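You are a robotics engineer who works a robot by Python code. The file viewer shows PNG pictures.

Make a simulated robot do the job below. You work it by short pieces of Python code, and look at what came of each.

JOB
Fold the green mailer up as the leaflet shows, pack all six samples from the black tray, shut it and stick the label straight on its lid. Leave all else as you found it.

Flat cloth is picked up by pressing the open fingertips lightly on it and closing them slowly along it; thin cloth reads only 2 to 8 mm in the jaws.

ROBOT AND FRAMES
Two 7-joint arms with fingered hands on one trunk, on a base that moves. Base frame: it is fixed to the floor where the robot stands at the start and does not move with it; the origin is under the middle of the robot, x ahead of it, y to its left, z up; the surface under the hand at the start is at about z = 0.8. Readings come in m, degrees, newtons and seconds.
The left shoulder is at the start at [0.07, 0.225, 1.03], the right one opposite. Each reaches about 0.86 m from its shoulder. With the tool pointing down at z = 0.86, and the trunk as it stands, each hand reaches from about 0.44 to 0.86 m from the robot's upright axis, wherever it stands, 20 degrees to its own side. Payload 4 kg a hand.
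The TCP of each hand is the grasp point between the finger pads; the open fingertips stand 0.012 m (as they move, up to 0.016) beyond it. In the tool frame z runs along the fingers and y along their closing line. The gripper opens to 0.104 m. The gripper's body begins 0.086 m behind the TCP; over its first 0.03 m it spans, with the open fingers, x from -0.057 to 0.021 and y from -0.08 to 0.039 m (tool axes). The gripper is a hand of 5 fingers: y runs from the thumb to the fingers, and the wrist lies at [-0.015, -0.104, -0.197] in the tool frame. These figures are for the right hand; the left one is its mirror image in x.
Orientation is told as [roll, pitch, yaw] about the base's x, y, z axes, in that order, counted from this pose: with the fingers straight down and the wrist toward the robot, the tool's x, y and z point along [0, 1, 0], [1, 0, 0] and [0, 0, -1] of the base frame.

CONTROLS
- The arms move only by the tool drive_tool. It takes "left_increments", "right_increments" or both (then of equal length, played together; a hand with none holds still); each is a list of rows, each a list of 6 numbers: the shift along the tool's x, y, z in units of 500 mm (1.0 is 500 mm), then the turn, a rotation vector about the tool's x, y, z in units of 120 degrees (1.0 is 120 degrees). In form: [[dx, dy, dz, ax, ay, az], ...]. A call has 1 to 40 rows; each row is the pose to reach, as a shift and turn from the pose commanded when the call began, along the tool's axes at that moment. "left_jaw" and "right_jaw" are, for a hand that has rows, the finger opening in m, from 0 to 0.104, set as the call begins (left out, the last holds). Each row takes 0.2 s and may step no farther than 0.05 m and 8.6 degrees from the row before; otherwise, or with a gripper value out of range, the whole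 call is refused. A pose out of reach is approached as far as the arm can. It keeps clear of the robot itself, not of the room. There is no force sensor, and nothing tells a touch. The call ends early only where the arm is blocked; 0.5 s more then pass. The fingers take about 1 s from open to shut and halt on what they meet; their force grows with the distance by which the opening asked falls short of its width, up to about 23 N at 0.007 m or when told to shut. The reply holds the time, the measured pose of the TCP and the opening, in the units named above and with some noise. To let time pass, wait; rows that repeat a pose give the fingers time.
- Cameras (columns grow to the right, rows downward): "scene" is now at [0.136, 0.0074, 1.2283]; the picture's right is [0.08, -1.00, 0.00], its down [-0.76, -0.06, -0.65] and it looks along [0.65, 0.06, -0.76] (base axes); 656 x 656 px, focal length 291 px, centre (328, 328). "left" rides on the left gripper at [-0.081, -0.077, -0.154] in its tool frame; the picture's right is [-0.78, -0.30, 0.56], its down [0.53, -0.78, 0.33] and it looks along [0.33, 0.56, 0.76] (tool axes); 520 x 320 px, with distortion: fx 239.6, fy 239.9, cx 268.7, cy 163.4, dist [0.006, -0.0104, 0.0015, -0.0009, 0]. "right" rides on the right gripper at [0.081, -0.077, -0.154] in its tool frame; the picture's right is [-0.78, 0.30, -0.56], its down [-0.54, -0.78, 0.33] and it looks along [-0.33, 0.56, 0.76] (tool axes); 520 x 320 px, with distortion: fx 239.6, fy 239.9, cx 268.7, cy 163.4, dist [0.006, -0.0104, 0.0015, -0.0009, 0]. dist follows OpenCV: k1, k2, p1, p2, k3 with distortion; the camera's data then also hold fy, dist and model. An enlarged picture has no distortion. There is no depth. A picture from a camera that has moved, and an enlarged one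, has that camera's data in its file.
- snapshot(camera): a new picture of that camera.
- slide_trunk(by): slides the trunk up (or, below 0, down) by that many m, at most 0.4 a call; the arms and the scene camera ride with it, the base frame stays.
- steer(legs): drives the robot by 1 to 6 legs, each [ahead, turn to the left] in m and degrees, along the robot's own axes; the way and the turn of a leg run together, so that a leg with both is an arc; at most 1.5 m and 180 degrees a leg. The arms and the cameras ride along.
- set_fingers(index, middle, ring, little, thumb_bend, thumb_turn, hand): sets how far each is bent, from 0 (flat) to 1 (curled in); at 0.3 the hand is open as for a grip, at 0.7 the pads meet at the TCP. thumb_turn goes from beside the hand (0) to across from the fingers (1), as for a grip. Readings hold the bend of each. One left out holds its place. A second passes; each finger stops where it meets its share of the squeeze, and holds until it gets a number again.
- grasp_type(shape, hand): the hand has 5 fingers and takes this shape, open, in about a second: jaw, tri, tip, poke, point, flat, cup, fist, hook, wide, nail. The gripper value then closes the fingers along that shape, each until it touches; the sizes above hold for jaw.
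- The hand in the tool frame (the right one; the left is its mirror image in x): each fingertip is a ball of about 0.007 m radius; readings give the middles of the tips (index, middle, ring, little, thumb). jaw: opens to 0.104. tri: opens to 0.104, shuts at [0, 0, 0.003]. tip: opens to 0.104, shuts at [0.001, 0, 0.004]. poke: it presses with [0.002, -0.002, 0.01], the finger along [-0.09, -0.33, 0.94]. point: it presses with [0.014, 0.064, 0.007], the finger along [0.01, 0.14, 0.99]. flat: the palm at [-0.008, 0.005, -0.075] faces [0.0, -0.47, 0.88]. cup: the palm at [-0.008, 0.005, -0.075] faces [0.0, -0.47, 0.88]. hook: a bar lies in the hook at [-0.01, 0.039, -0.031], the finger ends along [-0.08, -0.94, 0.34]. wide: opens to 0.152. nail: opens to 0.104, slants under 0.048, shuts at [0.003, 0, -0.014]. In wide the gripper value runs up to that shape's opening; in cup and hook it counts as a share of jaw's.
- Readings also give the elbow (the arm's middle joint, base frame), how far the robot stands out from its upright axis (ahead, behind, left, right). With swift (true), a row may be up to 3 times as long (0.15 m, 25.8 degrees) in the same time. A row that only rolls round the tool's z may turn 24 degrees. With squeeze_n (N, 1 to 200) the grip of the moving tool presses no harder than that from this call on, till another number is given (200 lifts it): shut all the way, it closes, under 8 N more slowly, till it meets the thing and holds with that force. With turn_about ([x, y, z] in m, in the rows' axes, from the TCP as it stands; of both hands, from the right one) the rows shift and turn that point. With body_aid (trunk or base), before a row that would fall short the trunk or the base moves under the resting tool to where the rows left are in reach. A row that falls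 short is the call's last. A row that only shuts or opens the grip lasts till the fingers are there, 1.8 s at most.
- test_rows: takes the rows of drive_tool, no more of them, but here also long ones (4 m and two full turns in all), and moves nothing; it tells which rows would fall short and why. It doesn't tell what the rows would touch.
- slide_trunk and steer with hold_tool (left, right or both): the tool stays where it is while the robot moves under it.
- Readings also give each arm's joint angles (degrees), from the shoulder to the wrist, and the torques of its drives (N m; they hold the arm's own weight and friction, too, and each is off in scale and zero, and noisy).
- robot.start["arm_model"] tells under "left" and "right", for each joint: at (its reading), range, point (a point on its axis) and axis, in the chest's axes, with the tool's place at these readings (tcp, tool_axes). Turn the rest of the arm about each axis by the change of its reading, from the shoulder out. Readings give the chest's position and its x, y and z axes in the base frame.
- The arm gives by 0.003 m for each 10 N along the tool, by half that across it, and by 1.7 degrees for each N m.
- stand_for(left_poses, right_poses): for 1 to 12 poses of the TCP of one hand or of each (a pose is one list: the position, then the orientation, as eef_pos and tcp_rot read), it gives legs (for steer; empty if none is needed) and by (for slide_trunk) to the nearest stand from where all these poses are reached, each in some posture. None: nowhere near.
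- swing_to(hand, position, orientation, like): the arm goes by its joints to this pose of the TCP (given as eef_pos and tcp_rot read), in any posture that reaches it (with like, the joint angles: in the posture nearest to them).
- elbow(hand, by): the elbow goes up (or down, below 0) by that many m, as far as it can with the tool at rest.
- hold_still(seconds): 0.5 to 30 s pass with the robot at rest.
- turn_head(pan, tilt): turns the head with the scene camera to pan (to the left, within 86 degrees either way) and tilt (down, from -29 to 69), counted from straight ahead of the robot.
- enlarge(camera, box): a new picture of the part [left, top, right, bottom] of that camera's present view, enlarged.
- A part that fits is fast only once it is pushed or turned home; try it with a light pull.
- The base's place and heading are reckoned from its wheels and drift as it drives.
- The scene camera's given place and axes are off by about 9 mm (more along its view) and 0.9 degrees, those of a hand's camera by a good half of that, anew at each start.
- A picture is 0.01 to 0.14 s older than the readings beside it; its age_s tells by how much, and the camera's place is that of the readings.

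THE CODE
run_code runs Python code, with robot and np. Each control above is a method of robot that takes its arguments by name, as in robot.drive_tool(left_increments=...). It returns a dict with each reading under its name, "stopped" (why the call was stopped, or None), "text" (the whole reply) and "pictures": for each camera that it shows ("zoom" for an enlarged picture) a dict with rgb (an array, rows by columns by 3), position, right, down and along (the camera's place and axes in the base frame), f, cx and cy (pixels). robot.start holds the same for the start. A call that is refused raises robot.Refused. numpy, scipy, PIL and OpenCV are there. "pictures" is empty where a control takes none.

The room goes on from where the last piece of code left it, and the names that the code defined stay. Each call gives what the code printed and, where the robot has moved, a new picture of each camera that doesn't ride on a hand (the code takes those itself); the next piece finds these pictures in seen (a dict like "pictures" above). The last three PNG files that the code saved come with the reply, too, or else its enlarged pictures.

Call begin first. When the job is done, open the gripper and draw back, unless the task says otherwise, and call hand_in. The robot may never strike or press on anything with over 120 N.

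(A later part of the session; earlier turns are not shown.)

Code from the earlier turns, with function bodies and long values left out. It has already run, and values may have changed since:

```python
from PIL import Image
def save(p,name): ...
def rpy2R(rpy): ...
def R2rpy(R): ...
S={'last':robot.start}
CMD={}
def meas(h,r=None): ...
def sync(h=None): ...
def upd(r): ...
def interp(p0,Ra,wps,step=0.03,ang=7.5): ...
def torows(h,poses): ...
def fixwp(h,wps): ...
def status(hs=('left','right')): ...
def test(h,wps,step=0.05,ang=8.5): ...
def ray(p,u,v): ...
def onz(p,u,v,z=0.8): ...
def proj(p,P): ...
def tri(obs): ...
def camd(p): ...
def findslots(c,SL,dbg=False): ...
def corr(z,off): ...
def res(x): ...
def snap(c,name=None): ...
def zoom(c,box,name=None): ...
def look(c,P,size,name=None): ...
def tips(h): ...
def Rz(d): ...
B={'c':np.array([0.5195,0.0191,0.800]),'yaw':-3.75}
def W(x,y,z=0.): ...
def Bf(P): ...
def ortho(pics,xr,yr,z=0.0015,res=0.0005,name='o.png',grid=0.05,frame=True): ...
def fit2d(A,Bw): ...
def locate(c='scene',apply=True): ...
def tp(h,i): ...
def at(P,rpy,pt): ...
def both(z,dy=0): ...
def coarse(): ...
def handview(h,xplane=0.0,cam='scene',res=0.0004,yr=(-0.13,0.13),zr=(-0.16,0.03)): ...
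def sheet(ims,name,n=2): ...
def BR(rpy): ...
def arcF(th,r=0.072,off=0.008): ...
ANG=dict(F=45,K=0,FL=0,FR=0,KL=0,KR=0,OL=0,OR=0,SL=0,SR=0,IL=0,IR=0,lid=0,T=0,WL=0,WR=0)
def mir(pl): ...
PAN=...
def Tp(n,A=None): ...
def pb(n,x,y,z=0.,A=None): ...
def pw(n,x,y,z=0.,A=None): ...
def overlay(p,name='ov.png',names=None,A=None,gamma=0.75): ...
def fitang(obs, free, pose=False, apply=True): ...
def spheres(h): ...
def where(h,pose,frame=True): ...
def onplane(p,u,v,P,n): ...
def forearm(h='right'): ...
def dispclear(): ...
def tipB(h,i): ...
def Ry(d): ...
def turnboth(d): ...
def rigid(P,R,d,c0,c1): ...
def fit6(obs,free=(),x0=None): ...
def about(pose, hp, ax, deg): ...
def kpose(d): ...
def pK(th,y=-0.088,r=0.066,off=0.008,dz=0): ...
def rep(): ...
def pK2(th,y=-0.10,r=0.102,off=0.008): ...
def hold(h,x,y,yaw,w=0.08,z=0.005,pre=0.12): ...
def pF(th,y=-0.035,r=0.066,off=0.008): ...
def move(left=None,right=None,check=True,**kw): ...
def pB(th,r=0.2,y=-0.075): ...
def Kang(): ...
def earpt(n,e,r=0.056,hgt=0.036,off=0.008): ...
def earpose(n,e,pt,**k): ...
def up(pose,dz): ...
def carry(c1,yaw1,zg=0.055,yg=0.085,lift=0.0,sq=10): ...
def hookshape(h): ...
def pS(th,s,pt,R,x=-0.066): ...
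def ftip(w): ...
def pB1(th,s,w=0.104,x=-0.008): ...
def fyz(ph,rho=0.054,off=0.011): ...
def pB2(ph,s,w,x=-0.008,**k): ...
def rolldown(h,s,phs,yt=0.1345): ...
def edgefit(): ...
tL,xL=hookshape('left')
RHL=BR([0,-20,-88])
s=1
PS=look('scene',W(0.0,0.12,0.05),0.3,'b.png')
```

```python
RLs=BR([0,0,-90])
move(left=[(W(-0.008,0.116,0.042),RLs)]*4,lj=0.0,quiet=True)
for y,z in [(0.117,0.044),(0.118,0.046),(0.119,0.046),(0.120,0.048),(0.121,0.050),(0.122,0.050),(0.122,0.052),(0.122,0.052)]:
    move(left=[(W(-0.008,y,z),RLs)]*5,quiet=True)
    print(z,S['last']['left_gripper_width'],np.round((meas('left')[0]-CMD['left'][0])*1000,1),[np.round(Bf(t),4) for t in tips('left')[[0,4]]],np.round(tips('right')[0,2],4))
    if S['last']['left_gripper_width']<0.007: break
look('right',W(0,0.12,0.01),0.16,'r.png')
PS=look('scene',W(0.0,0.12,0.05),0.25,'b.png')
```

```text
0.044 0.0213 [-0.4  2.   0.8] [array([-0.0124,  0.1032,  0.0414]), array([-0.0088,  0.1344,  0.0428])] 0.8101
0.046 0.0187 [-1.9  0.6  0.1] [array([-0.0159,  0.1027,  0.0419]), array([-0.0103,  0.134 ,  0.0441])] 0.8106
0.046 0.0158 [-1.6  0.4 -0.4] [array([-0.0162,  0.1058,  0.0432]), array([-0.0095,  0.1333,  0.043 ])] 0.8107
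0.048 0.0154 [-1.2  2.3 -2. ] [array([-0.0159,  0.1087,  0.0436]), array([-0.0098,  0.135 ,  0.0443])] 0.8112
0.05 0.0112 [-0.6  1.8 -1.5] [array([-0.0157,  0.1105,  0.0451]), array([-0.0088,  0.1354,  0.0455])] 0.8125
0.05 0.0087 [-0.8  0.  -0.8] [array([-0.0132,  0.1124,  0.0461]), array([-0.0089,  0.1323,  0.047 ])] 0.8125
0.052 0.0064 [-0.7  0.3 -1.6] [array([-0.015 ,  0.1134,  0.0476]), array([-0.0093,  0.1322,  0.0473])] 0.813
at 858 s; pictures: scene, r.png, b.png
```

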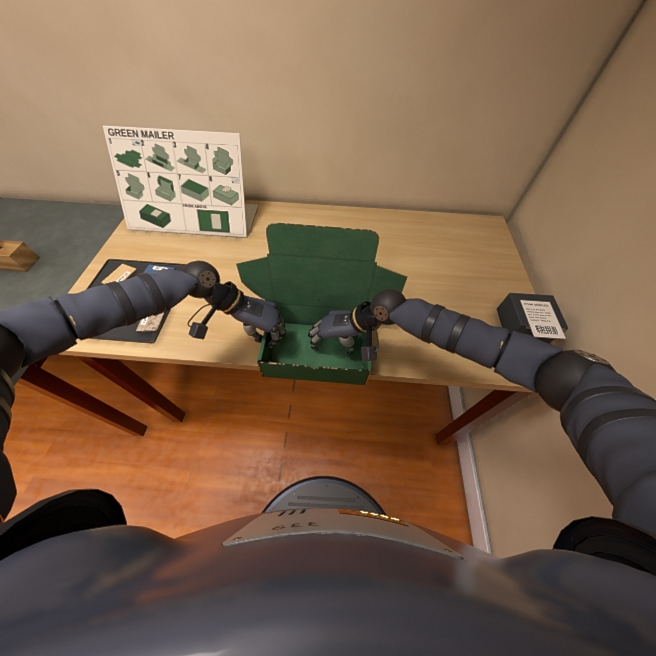

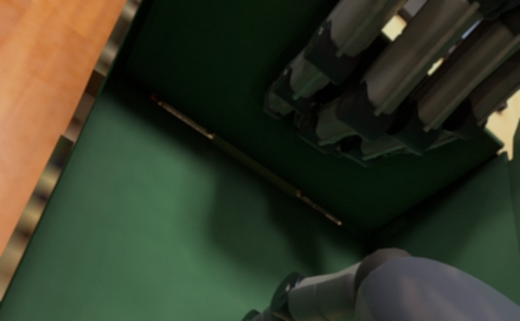

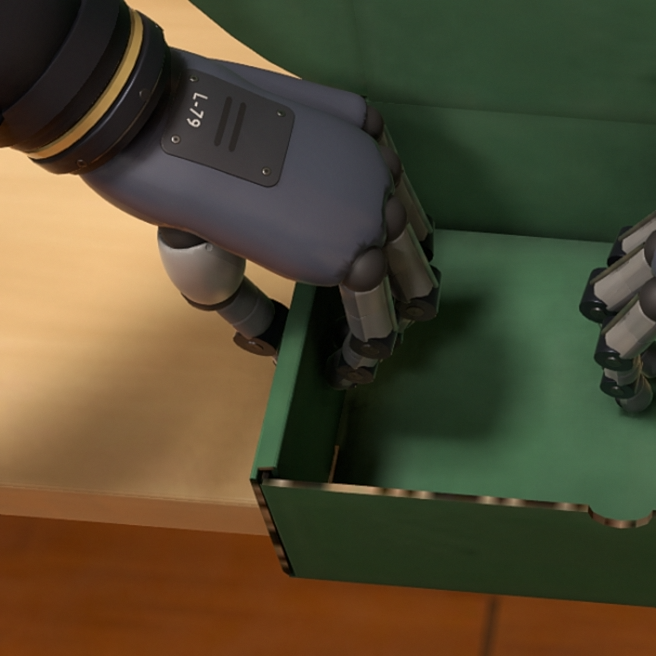

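```python
for y,z in [(0.123,0.050),(0.123,0.046),(0.123,0.042),(0.123,0.039)]:
    move(left=[(W(-0.008,y,z),RLs)]*3,quiet=True)
    print(z,S['last']['left_gripper_width'],np.round((meas('left')[0]-CMD['left'][0])*1000,1),[np.round(Bf(t),4) for t in tips('left')[[0,4]]])
move(left=[(W(-0.008,0.123,0.043),RLs)]*4,lj=0.025,quiet=True)
upd(robot.hold_still(seconds=1))
move(left=[W(-0.008,0.123,0.125),(W(-0.02,0.28,0.15),BR([0,0,-78]))],lj=0.035,quiet=True)
look('right',W(0,0.12,0.02),0.16,'r.png')
move(right=[CMD['right'][0]+[0,0,0.02],W(-0.01,-0.04,0.125),W(-0.03,-0.28,0.15)],quiet=True)
ANG.update(OL=90,SL=90,IL=90,FL=90,KL=90)
a=look('scene',W(0.0,0.12,0.04),0.22); b=look('scene',W(0.0,-0.12,0.04),0.22)
sheet([Image.fromarray((255*(q['rgb']/255.)**0.7).astype(np.uint8)) for q in (a,b)],'a.png')
PS=look('scene',W(0.0,0,0.1),0.5); overlay(PS);
```

```text
0.05 0.0063 [-1.5  1.1 -0.6] [array([-0.0158,  0.1152,  0.0467]), array([-0.0101,  0.134 ,  0.0462])]
0.046 0.0059 [-2.5  0.5 -0.6] [array([-0.0178,  0.1154,  0.0422]), array([-0.0111,  0.1334,  0.0422])]
0.042 0.006 [-1.5  0.2  2.1] [array([-0.0168,  0.1151,  0.0409]), array([-0.0101,  0.1331,  0.0409])]
0.039 0.0057 [-1.7  0.2  4.8] [array([-0.0151,  0.1157,  0.0409]), array([-0.0102,  0.1331,  0.0406])]
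at 870 s; pictures: scene, r.png, a.png, ov.png
```

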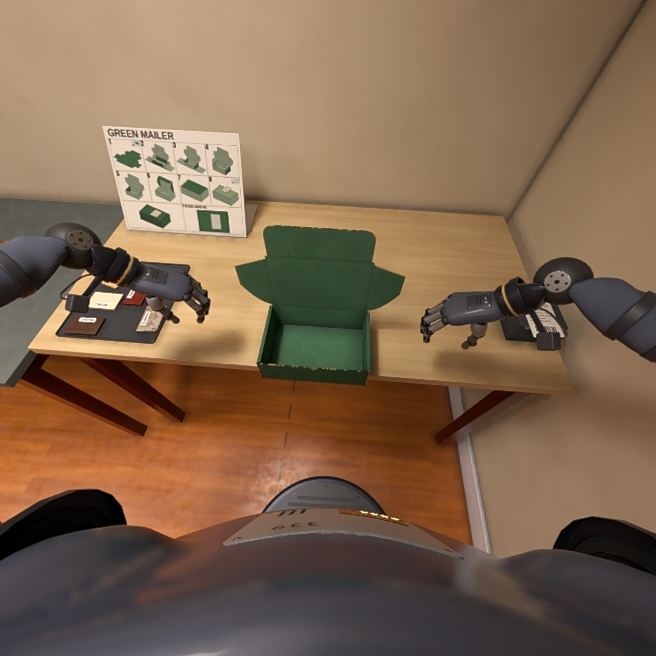

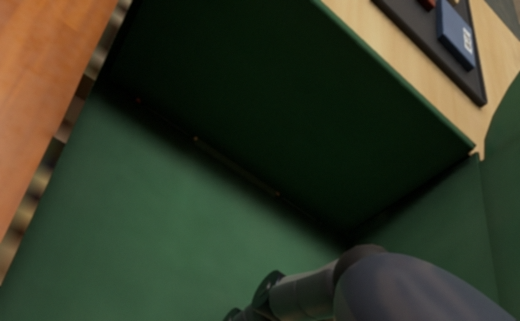

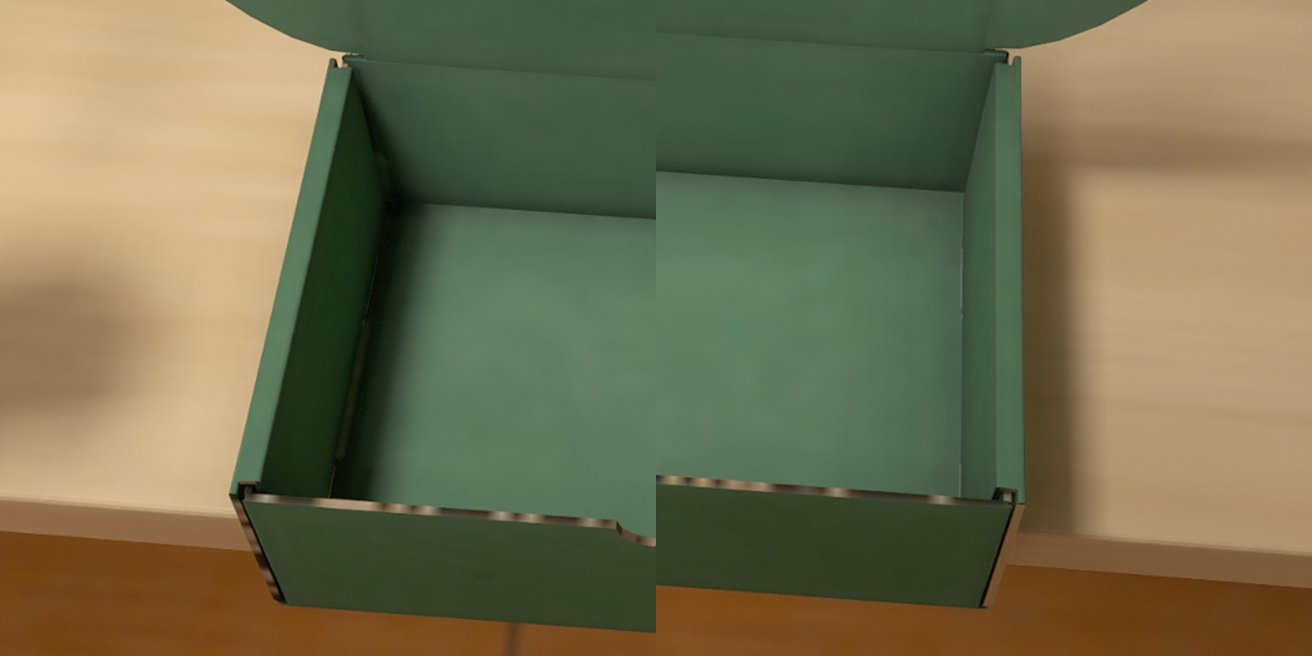

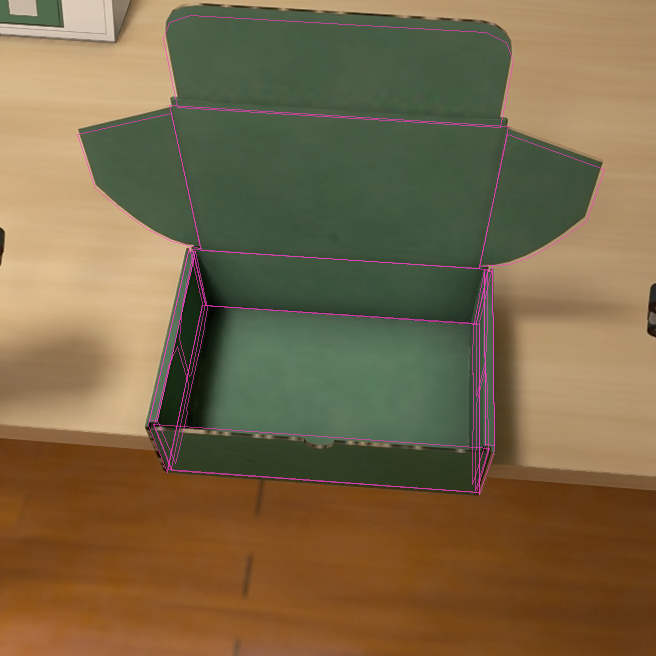

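```python
upd(robot.grasp_type(shape='tri',hand='left'));upd(robot.grasp_type(shape='tri',hand='right'))
carry([0.505,0.18],-0.7,zg=0.055,yg=0.08)
move(left=[([0.40,0.40,1.02],[0,0,-30])],right=[([0.42,-0.15,1.02],[0,0,40])],quiet=True)
PS=look('scene',W(0.0,0,0.1),0.5); overlay(PS)
upd(robot.turn_head(pan=40,tilt=50)); robot.hold_still(seconds=0.5)
T1=look('scene',[0.56,0.75,0.8],0.42,'t.png')
```

```text
at 892 s; pictures: scene, ov.png, t.png
```

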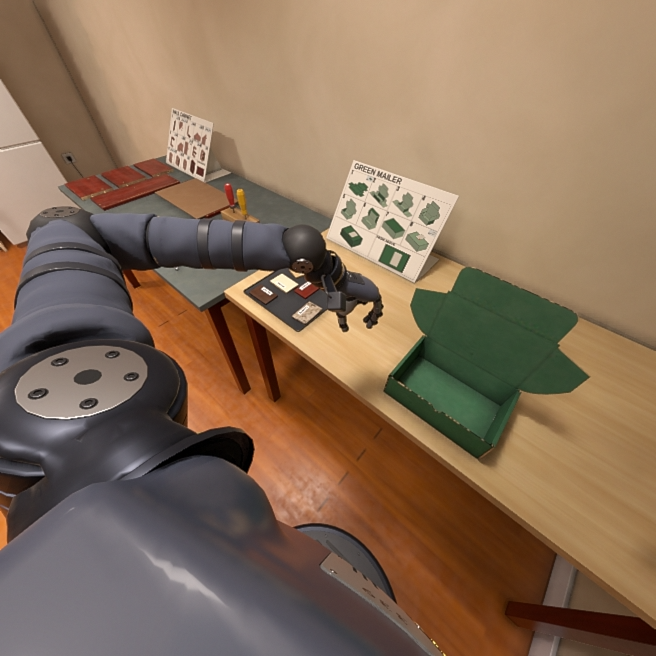

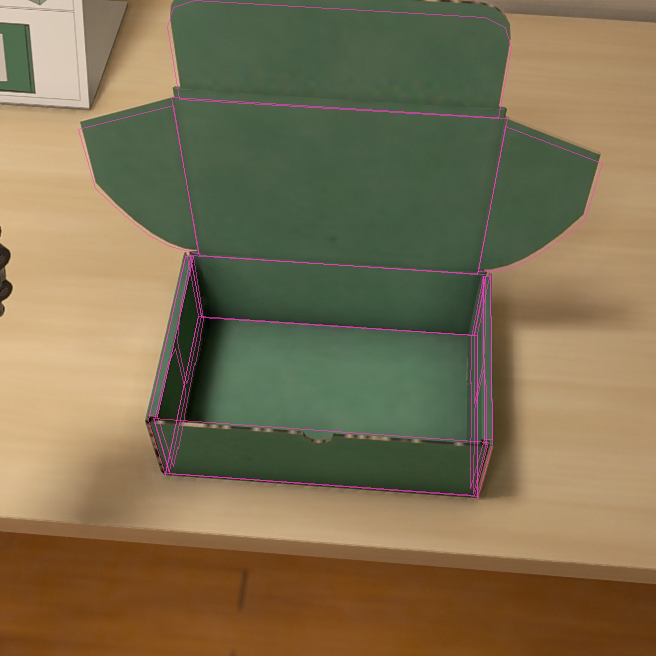

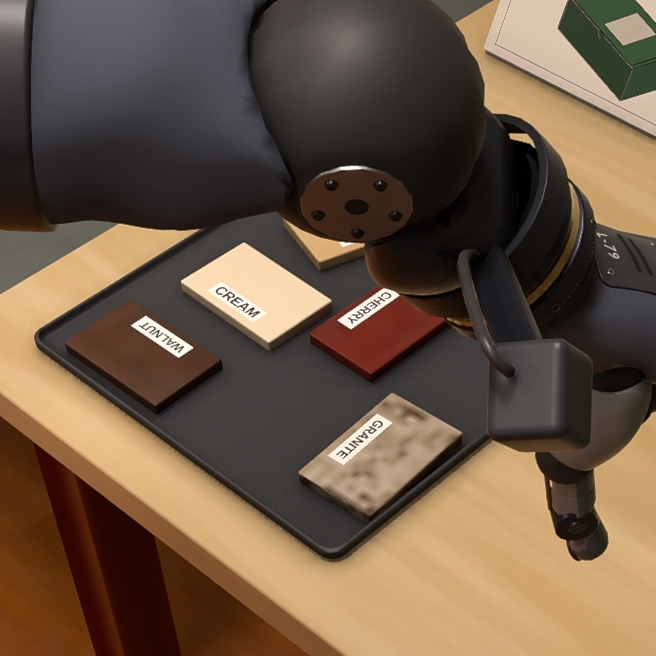

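```python
print(B, ANG)
status()
```

```text
{'c': array([0.505, 0.18 , 0.8  ]), 'yaw': -0.7} {'F': 90, 'K': 90, 'FL': 90, 'FR': 90, 'KL': 90, 'KR': 90, 'OL': 90, 'OR': 90, 'SL': 90, 'SR': 90, 'IL': 90, 'IR': 90, 'lid': np.float64(-0.24777401081176506), 'T': 0, 'WL': 0, 'WR': np.float64(0.8093134921381964)}
left pos [0.3984 0.4004 1.022 ] rpy [  0.   0. -30.] err mm [-1.6  0.4  2. ] deg 0.0 w 0.0339 q [68.1, 76.8, -77.8, 124.3, 68.0, -50.1, 21.5]
right pos [ 0.422  -0.1504  1.0193] rpy [ 0.2  0.1 40. ] err mm [ 2.  -0.4 -0.7] deg 0.2 w 0.0367 q [55.1, 76.4, -62.2, 116.1, 81.5, -50.9, -1.7]
at 892 s; pictures: none, as the robot has not moved
```

```python
p=snap('scene','s.png'); pl=snap('left','l.png'); print(PAN)
print({k:v for k,v in S['last'].items() if k not in('pictures','text')})
```

```text
{'floor': (None, None, None, [(-0.081, -0.126), (-0.081, 0.126), (0.081, 0.126), (0.081, -0.126)]), 'F': ('floor', (-0.081, 0), (0, 1, 0), [(-0.081, -0.123), (-0.1635, -0.123), (-0.1635, 0.123), (-0.081, 0.123)]), 'K': ('floor', (0.081, 0), (0, -1, 0), [(0.081, -0.123), (0.163, -0.123), (0.163, 0.123), (0.081, 0.123)]), 'FL': ('F', (0, 0.1225), (1, 0, 0), [(-0.084, 0.123), (-0.084, 0.197), (-0.087, 0.2), (-0.146, 0.2), (-0.158, 0.175), (-0.161, 0.123)]), 'FR': ('F', (0, -0.1225), (-1, 0, 0), [(-0.084, -0.123), (-0.084, -0.197), (-0.087, -0.2), (-0.146, -0.2), (-0.158, -0.175), (-0.161, -0.123)]), 'KL': ('K', (0, 0.1225), (1, 0, 0), [(0.084, 0.123), (0.084, 0.197), (0.087, 0.2), (0.146, 0.2), (0.158, 0.175), (0.161, 0.123)]), 'KR': ('K', (0, -0.1225), (-1, 0, 0), [(0.084, -0.123), (0.084, -0.197), (0.087, -0.2), (0.146, -0.2), (0.158, -0.175), (0.161, -0.123)]), 'OL': ('floor', (0, 0.126), (1, 0, 0), [(-0.0828, 0.126), (-0.0828, 0.209), (0.0828, 0.209), (0.0828, 0.126)]), 'OR':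 ('floor', (0, -0.126), (-1, 0, 0), [(-0.0828, -0.126), (-0.0828, -0.209), (0.0828, -0.209), (0.0828, -0.126)]), 'SL': ('OL', (0, 0.209), (1, 0, 0), [(-0.0785, 0.209), (-0.0785, 0.215), (0.0785, 0.215), (0.0785, 0.209)]), 'SR': ('OR', (0, -0.209), (-1, 0, 0), [(-0.0785, -0.209), (-0.0785, -0.215), (0.0785, -0.215), (0.0785, -0.209)]), 'IL': ('SL', (0, 0.215), (1, 0, 0), [(-0.0785, 0.215), (-0.076, 0.295), (-0.058, 0.295), (-0.057, 0.298), (-0.028, 0.298), (-0.027, 0.295), (0.027, 0.295), (0.028, 0.298), (0.057, 0.298), (0.058, 0.295), (0.076, 0.295), (0.0785, 0.215)]), 'IR': ('SR', (0, -0.215), (-1, 0, 0), [(-0.0785, -0.215), (-0.076, -0.295), (-0.058, -0.295), (-0.057, -0.298), (-0.028, -0.298), (-0.027, -0.295), (0.027, -0.295), (0.028, -0.298), (0.057, -0.298), (0.058, -0.295), (0.076, -0.295), (0.0785, -0.215)]), 'lid': ('K', (0.163, 0), (0, -1, 0), [(0.163, -0.1155), (0.3225, -0.1155), (0.3225, 0.1155), (0.163, 0.1155)]), 'T': ('lid', (0.3215, 0), (0, -1, 0), [(0.3215, -0.11), (0.378, -0.11), (0.392, -0.104), (0.398, -0.09), (0.398, 0.09), (0.392, 0.104), (0.378, 0.11), (0.3215, 0.11)]), 'WL': ('lid', (0, 0.1145), (1, 0, 0), [(0.166, 0.1155), (0.172, 0.139), (0.185, 0.155), (0.205, 0.171), (0.232, 0.188), (0.289, 0.188), (0.3155, 0.1155)]), 'WR': ('lid', (0, -0.1145), (-1, 0, 0), [(0.166, -0.1155), (0.172, -0.139), (0.185, -0.155), (0.205, -0.171), (0.232, -0.188), (0.289, -0.188), (0.3155, -0.1155)])}
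{'stopped': None, 'time_s': 891.4, 'left_eef_pos': [0.3984, 0.4004, 1.022], 'left_tcp_rot': [0.0, 0.0, -30.0], 'left_gripper_width': 0.0339, 'left_shape': 'tri', 'left_bend': [0.56, 0.56, 0.95, 0.96, 0.57, 1.0], 'left_fingertips': [[-0.0078, 0.0254, 0.0048], [0.009, 0.0247, 0.0033], [0.0251, -0.0073, -0.0564], [0.0358, -0.0071, -0.0621], [-0.0007, -0.026, 0.003]], 'left_joint angles': [68.1, 76.8, -77.8, 124.3, 68.0, -50.1, 21.5], 'left_joint torques': [9.93, 3.57, 5.51, 1.2, -0.21, 0.7, 0.11], 'left_elbow': [0.0916, 0.6756, 1.2461], 'right_eef_pos': [0.422, -0.1504, 1.0193], 'right_tcp_rot': [0.2, 0.1, 40.0], 'right_gripper_width': 0.0367, 'right_shape': 'tri', 'right_bend': [0.57, 0.56, 0.95, 0.96, 0.56, 1.0], 'right_fingertips': [[0.0084, 0.0255, 0.0036], [-0.0094, 0.0253, 0.004], [-0.0251, -0.0066, -0.0552], [-0.0368, -0.0072, -0.0621], [0.0009, -0.026, 0.0037]], 'right_joint angles': [55.1, 76.4, -62.2, 116.1, 81.5, -50.9, -1.7], 'right_joint torques': [9.68, 6.09, 6.93, 0.81, 0.08, 0.83, -0.08], 'right_elbow': [0.0981, -0.4062, 1.2322], 'trunk travel left (down, up)': [-0.774, 0.166], 'robot x, y, heading': [-0.0612, 0.1347, 0.6], 'stands out': [0.539, 0.27, 0.612, 0.614], 'chest position': [-0.0623, 0.1314, 1.2783], 'chest axes': [[0.9999, 0.0136, -0.0002], [-0.0136, 0.9999, 0.0], [0.0002, 0.0, 1.0]], 'head pan, tilt': [39.9, 50.0]}
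at 892 s; pictures: s.png, l.png
```

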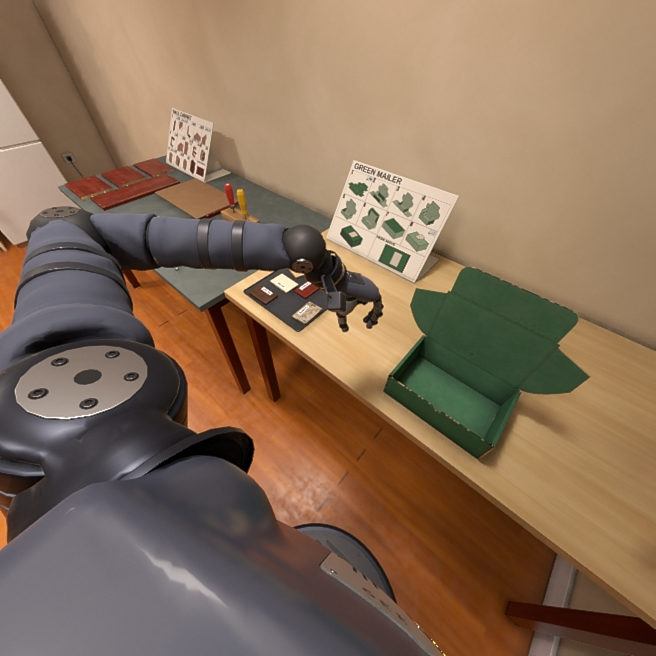

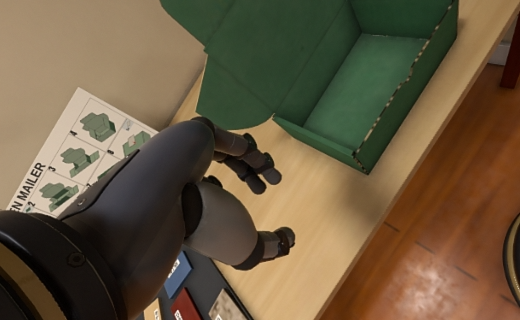

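```python
p=zoom('scene',[322,152,466,290],'z.png')
```

```text
at 892 s; pictures: z.png
```

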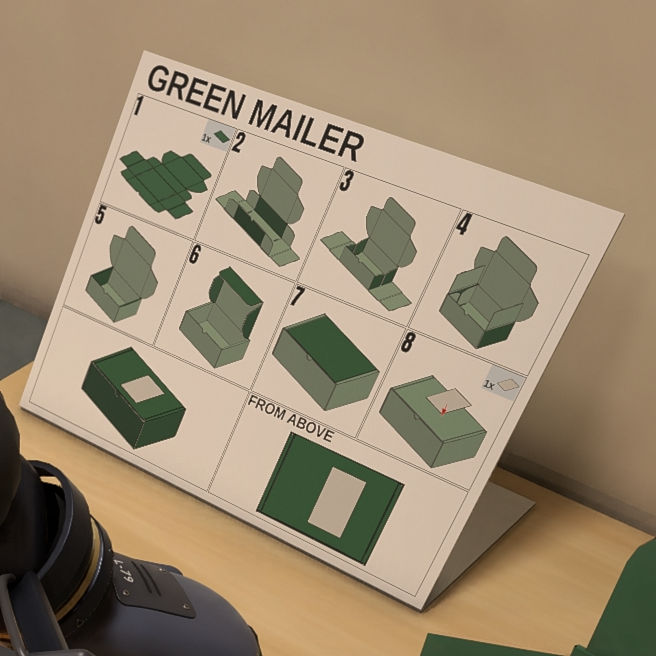

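```python
move(left=[([0.38,0.58,1.06],[0,0,10])],right=[([0.38,-0.17,1.06],[0,0,35])])
upd(robot.steer(legs=[[0.14,0]])); sync()
upd(robot.slide_trunk(by=-0.05)); sync()
upd(robot.turn_head(pan=50,tilt=45))
status(); r=S['last']; print(r['robot x, y, heading'],r['chest position'],r['left_elbow'],r['right_elbow'])
p=snap('scene','s.png'); pl=snap('left','l.png')
```

```text
left pos [0.3795 0.5822 1.0616] rpy [-0.4  0.1  9.9] err mm [-0.5  2.2  1.6] deg 0.4 w 0.0339 q [67.9, 96.6, -72.8, 121.1, 65.8, -55.1, 42.9]
right pos [ 0.3823 -0.1683  1.0616] rpy [ 0.1 -0.1 35.2] err mm [2.3 1.7 1.6] deg 0.2 w 0.0367 q [56.5, 86.6, -59.0, 125.1, 84.4, -52.1, 4.5]
left pos [0.5186 0.5842 1.0114] rpy [ 0.   0.1 10. ] err mm [ 0.1 -0.1 -0.5] deg 0.0 w 0.0339 q [68.1, 96.4, -73.0, 121.3, 65.2, -55.5, 43.1]
right pos [ 0.5226 -0.1664  1.0089] rpy [ 0.1 -0.1 35.3] err mm [ 0.2 -0.1 -0.5] deg 0.0 w 0.0367 q [56.0, 86.6, -58.6, 125.1, 84.3, -52.0, 4.5]
[0.0769, 0.1342, 1.1] [0.0777, 0.135, 1.2264] [0.1239, 0.6887, 1.2374] [0.1904, -0.4184, 1.2156]
at 898 s; pictures: scene, s.png, l.png
```

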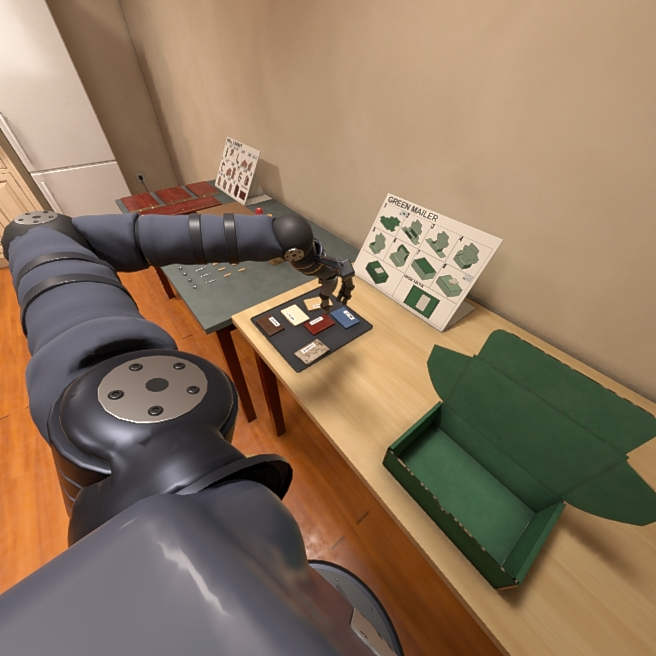

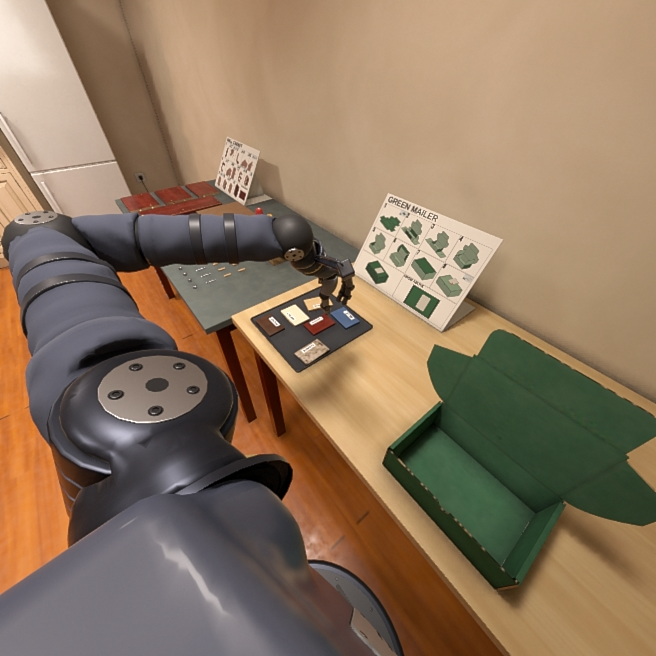

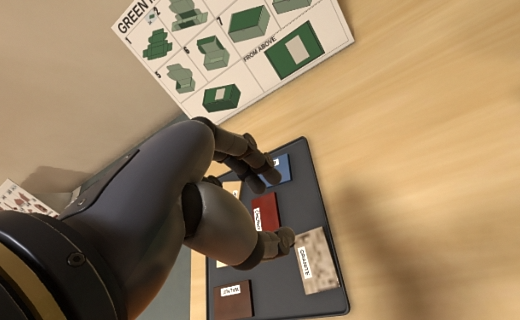

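```python
move(left=[([0.50,0.50,1.02],[0,0,0])],quiet=True)
Ts=zoom('scene',[245,275,385,380],'z.png')
move(left=[([0.52,0.86,0.99],[0,0,20])])
Tl=snap('left','l.png')
```

```text
left pos [0.5206 0.8601 0.9909] rpy [ 0.   0.1 20. ] err mm [0.6 0.1 0.9] deg 0.1 w 0.0339 q [64.7, 92.1, -73.3, 67.8, 98.7, -45.7, -7.3]
at 902 s; pictures: scene, z.png, l.png
```

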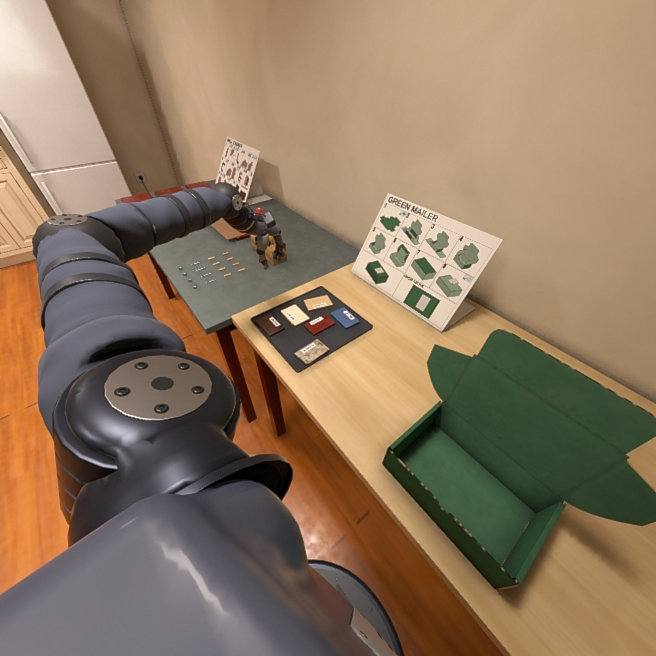

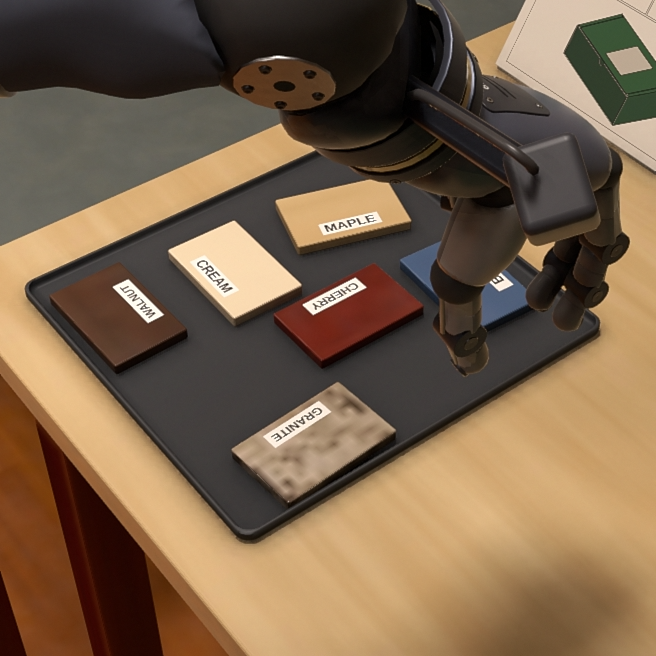

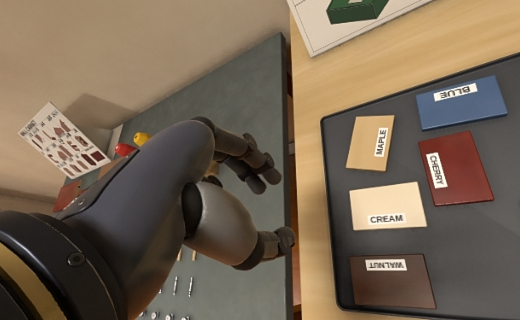

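```python
Ts=zoom('scene',[245,275,385,380],'z.png')
Tl=zoom('left',[310,60,520,320],'l.png')
move(left=[([0.50,0.80,1.02],[0,0,35])],quiet=True)
Tl2=snap('left','l2.png')
```

```text
at 903 s; pictures: scene, z.png, l.png, l2.png
```

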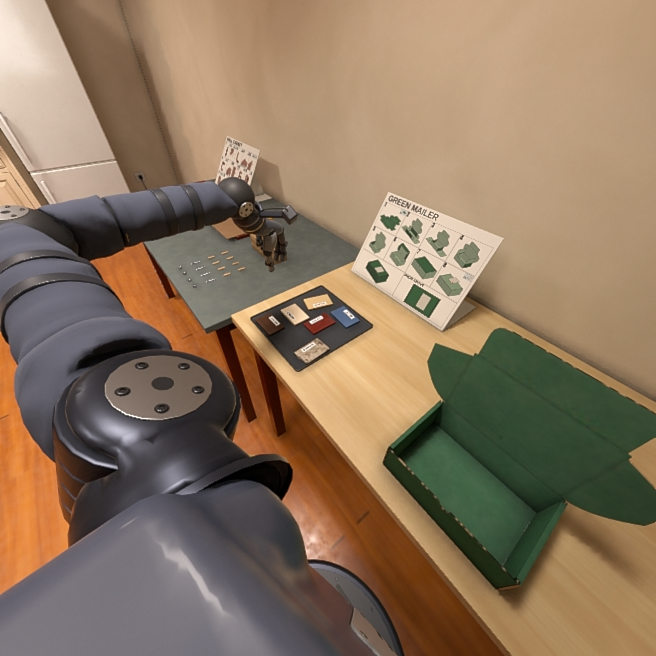

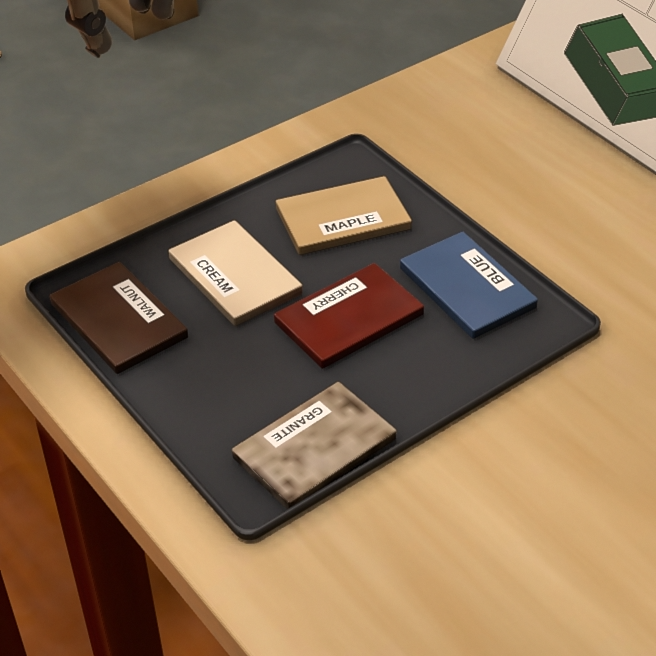

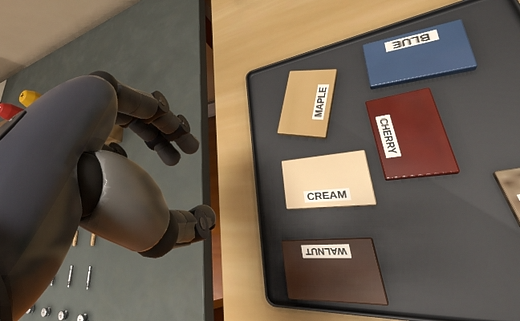

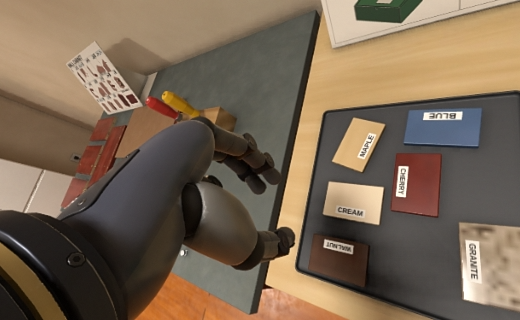

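```python
for a,b in [((169,251),(287,208)),((235,221),(282,161)),((301,287),(364,150)),((234,320),(376,204)),((276,201),(278,131)),((386,177),(290,71)),((411,221),(336,69)),((298,247),(326,136)),((401,260),(370,84)),((462,232),(363,44)),((537,300),(461,20)),((474,331),(476,64))]:
    print(tri([(Ts,*a),(Tl,*b)]))
a=ortho([Ts],(0.40,0.74),(0.58,0.90),z=0.811,res=0.0005,name='o1.png',frame=False)
b=ortho([Tl2],(0.40,0.74),(0.58,0.90),z=0.811,res=0.0005,name='o2.png',frame=False)
sheet([Image.open('o1.png'),Image.open('o2.png')],'o.png')
```

```text
(array([0.5222, 0.8464, 0.8094]), [1.1, 1.1])
(array([0.5757, 0.8437, 0.8106]), [0.9, 0.9])
(array([0.5723, 0.7605, 0.8091]), [1.4, 1.4])
(array([0.5184, 0.7628, 0.8084]), [1.1, 1.1])
(array([0.6124, 0.843 , 0.8115]), [2.0, 2.0])
(array([0.6918, 0.8164, 0.8105]), [0.6, 0.6])
(array([0.6738, 0.7659, 0.811 ]), [1.1, 1.1])
(array([0.5939, 0.7921, 0.812 ]), [1.7, 1.7])
(array([0.6425, 0.7386, 0.8106]), [1.9, 1.9])
(array([0.6939, 0.7335, 0.8121]), [1.5, 1.5])
(array([0.6863, 0.6504, 0.8108]), [0.6, 0.6])
(array([0.6348, 0.6552, 0.8103]), [1.5, 1.5])
at 903 s; pictures: o1.png, o2.png, o.png
```

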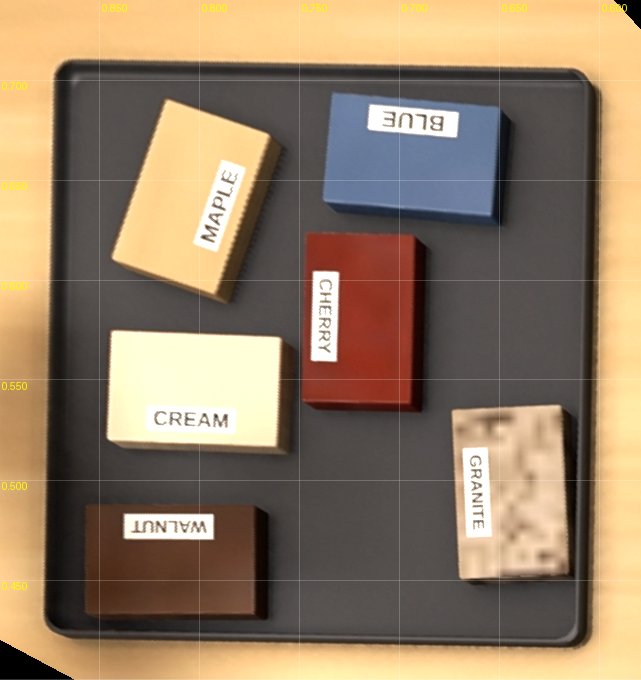

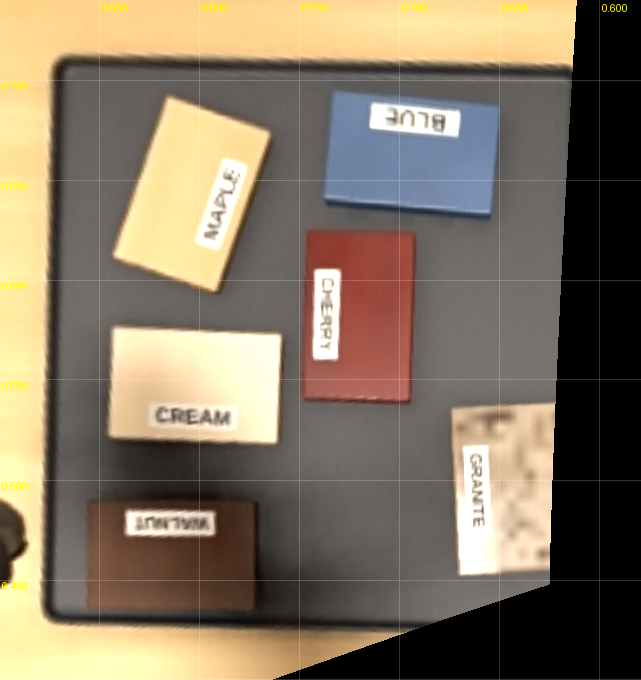

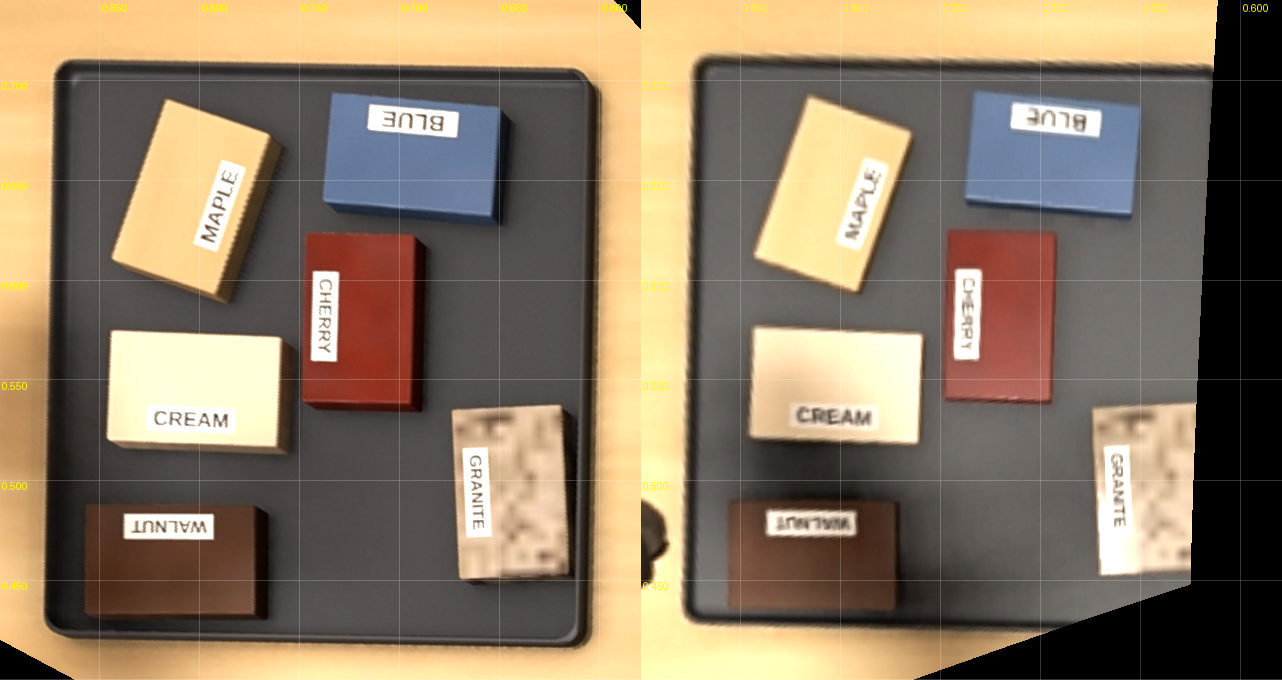

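```python
TILE={'MAPLE':(0.643,0.8039,-18.5),'BLUE':(0.6638,0.694,85.2),'CHERRY':(0.5823,0.7206,-1.5),'CREAM':(0.5476,0.8026,87.7),'WALNUT':(0.4623,0.8143,89.7),'GRANITE':(0.4955,0.645,2.5)}
upd(robot.turn_head(pan=10,tilt=55))
p=look('scene',W(0,0,0.06),0.42); overlay(p,'ov.png'); Pb=p
move(left=[([0.40,0.68,0.88],[0,0,20])],quiet=True)
q=snap('left','l.png')
q2=look('left',[0.47,0.64,0.808],0.10,'l2.png')
```

```text
at 906 s; pictures: scene, ov.png, l.png, l2.png
```

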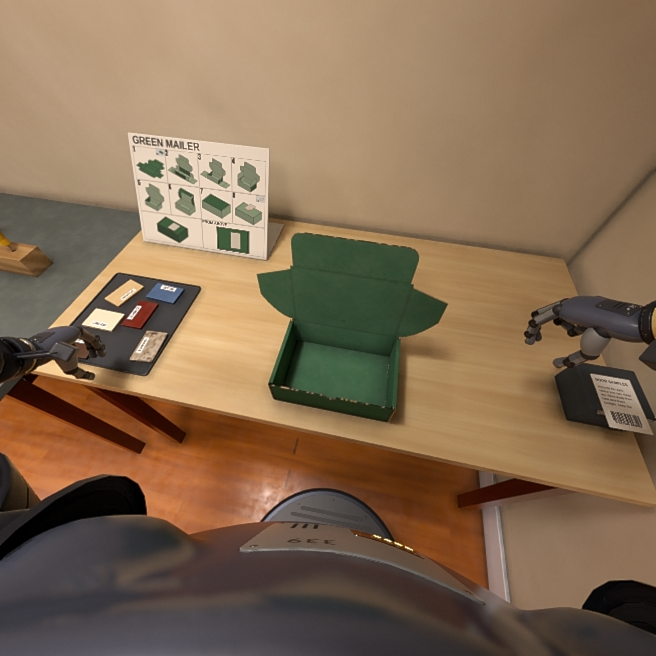

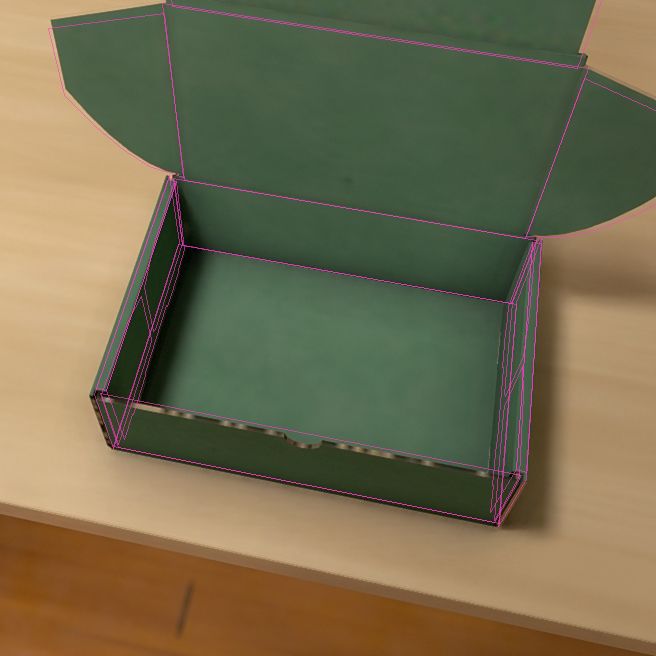

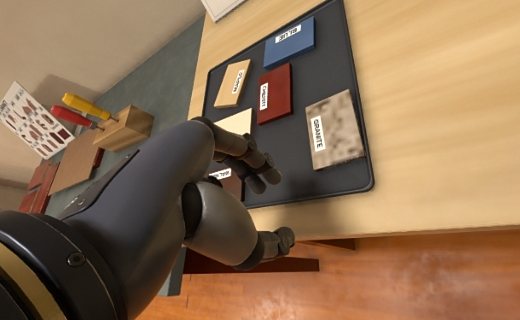

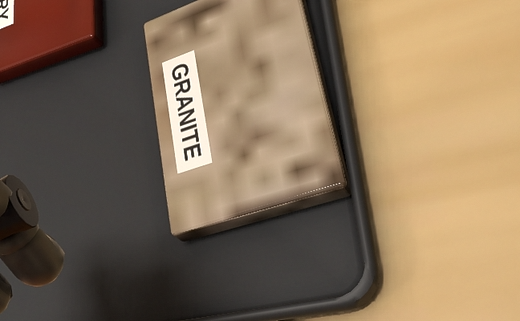

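```python
for top,bot in (((345,184),(348,196)),((172,234),(183,241))):
    P=onz(q2,*top,0.811); o,d=ray(q2,*bot); t=np.dot((P-o)[:2],d[:2])/np.dot(d[:2],d[:2]); print(P,o+t*d)
x,y,a=TILE['CREAM']
move(left=[CMD['left'][0]+[0,0,0.03],([x,y,0.90],[0,0,a-90])],lj=0.070,quiet=True)
move(left=[[x,y,0.835]],step=0.02)
print(S['last']['left_fingertips']); print(tips('left'))
q=snap('left','l.png')
upd(robot.turn_head(pan=45,tilt=50))
p=look('scene',[x,y,0.82],0.2,'z.png')
```

```text
[0.4546 0.6163 0.811 ] [0.4541 0.6175 0.8033]
[0.452  0.6702 0.811 ] [0.4522 0.67   0.803 ]
left pos [0.5489 0.8027 0.8325] rpy [-0.2 -0.1 -2.4] err mm [ 1.3  0.1 -2.5] deg 0.2 w 0.0723 q [49.1, 78.3, -78.4, 55.7, 133.0, -33.1, -52.4]
[[-0.0076, 0.0423, 0.0037], [0.0091, 0.0418, 0.0038], [0.0251, -0.0073, -0.0564], [0.0358, -0.0071, -0.0621], [-0.0002, -0.0431, 0.003]]
[[0.5909 0.7933 0.8289]
 [0.5911 0.81   0.8287]
 [0.5426 0.8283 0.8888]
 [0.5432 0.839  0.8945]
 [0.5058 0.8043 0.8294]]
at 911 s; pictures: scene, l.png, z.png
```

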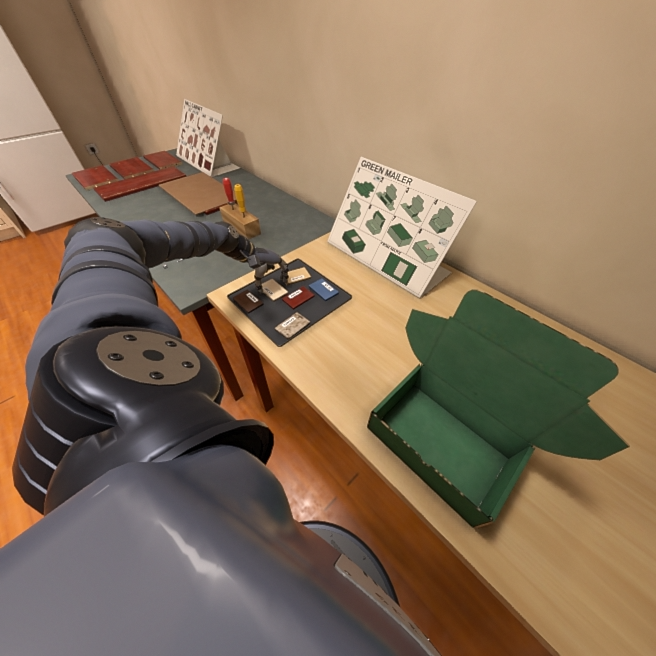

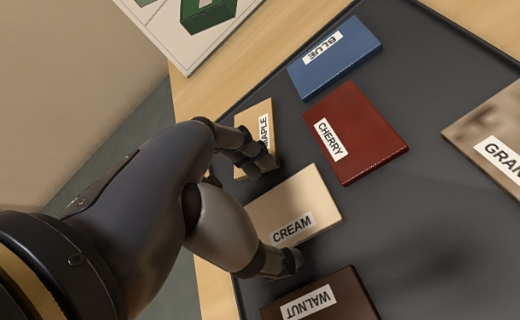

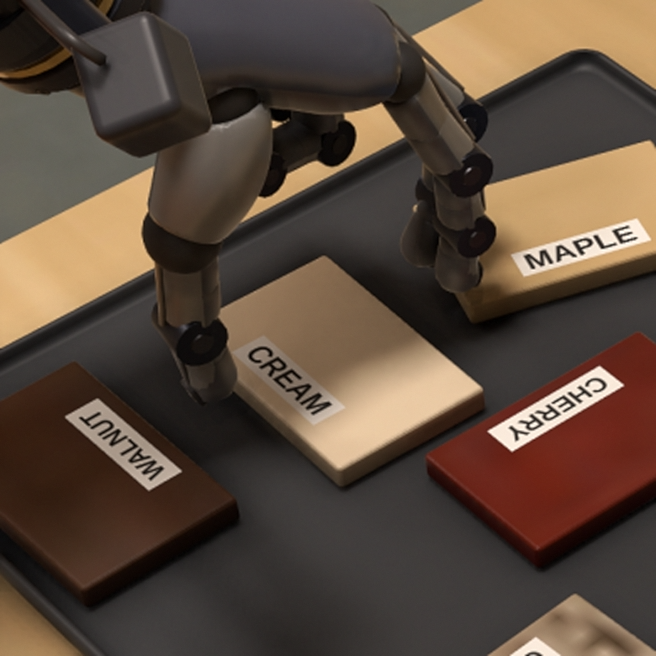

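```python
move(left=[[0.5455,0.806,0.832]]*3,lj=0.064)
print(tips('left')[[0,1,4]])
for z in (0.822,0.818,0.8155,0.814):
    move(left=[[0.5455,0.806,z]],step=0.004,quiet=True); print(z,np.round((meas('left')[0]-CMD['left'][0])*1000,1),tips('left')[[0,1,4],2],S['last']['left_joint torques'])
a=look('scene',[x,y,0.82],0.16)
move(left=[CMD['left']]*3,lj=0,squeeze_n=8)
b=look('scene',[x,y,0.82],0.16)
move(left=[CMD['left'][0]+[0,0,0.025]],step=0.005)
c=look('scene',[x,y,0.82],0.16)
sheet([Image.fromarray(i['rgb']) for i in (a,b,c)],'z.png',3); q=snap('left','l.png')
```

```text
left pos [0.5448 0.8059 0.831 ] rpy [-0.2 -0.1 -2.4] err mm [-0.7 -0.1 -1. ] deg 0.2 w 0.065 q [48.3, 77.9, -77.9, 54.6, 134.4, -33.4, -54.0]
[[0.5833 0.7969 0.8275]
 [0.5845 0.8127 0.8269]
 [0.5061 0.8074 0.8287]]
0.822 [ 1.  -1.4  0.2] [0.8187 0.8181 0.8188] [9.06, 12.38, 4.2, -1.07, 0.41, 0.45, 0.05]
0.818 [ 0.6 -1.6  0.3] [0.8148 0.8143 0.8149] [9.47, 11.6, 4.14, -1.07, 0.35, 0.29, -0.01]
0.8155 [-0.2  0.4  0.2] [0.8122 0.8116 0.8123] [8.18, 11.35, 3.58, -0.52, 0.3, 0.41, 0.01]
0.814 [-0.2  0.4  1.7] [0.8122 0.8117 0.8123] [8.41, 11.12, 2.96, -1.3, 0.26, 0.3, 0.04]
left pos [0.5457 0.8059 0.816 ] rpy [-0.1 -0.3 -2.4] err mm [ 0.2 -0.1  2. ] deg 0.3 w 0.0532 q [46.0, 76.0, -76.7, 52.1, 136.9, -32.9, -56.9]
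left pos [0.5456 0.8043 0.8399] rpy [ 0.   0.  -2.4] err mm [ 0.1 -1.7  0.9] deg 0.1 w 0.0486 q [48.6, 79.1, -77.1, 56.3, 132.3, -33.8, -51.9]
at 918 s; pictures: scene, z.png, l.png
```

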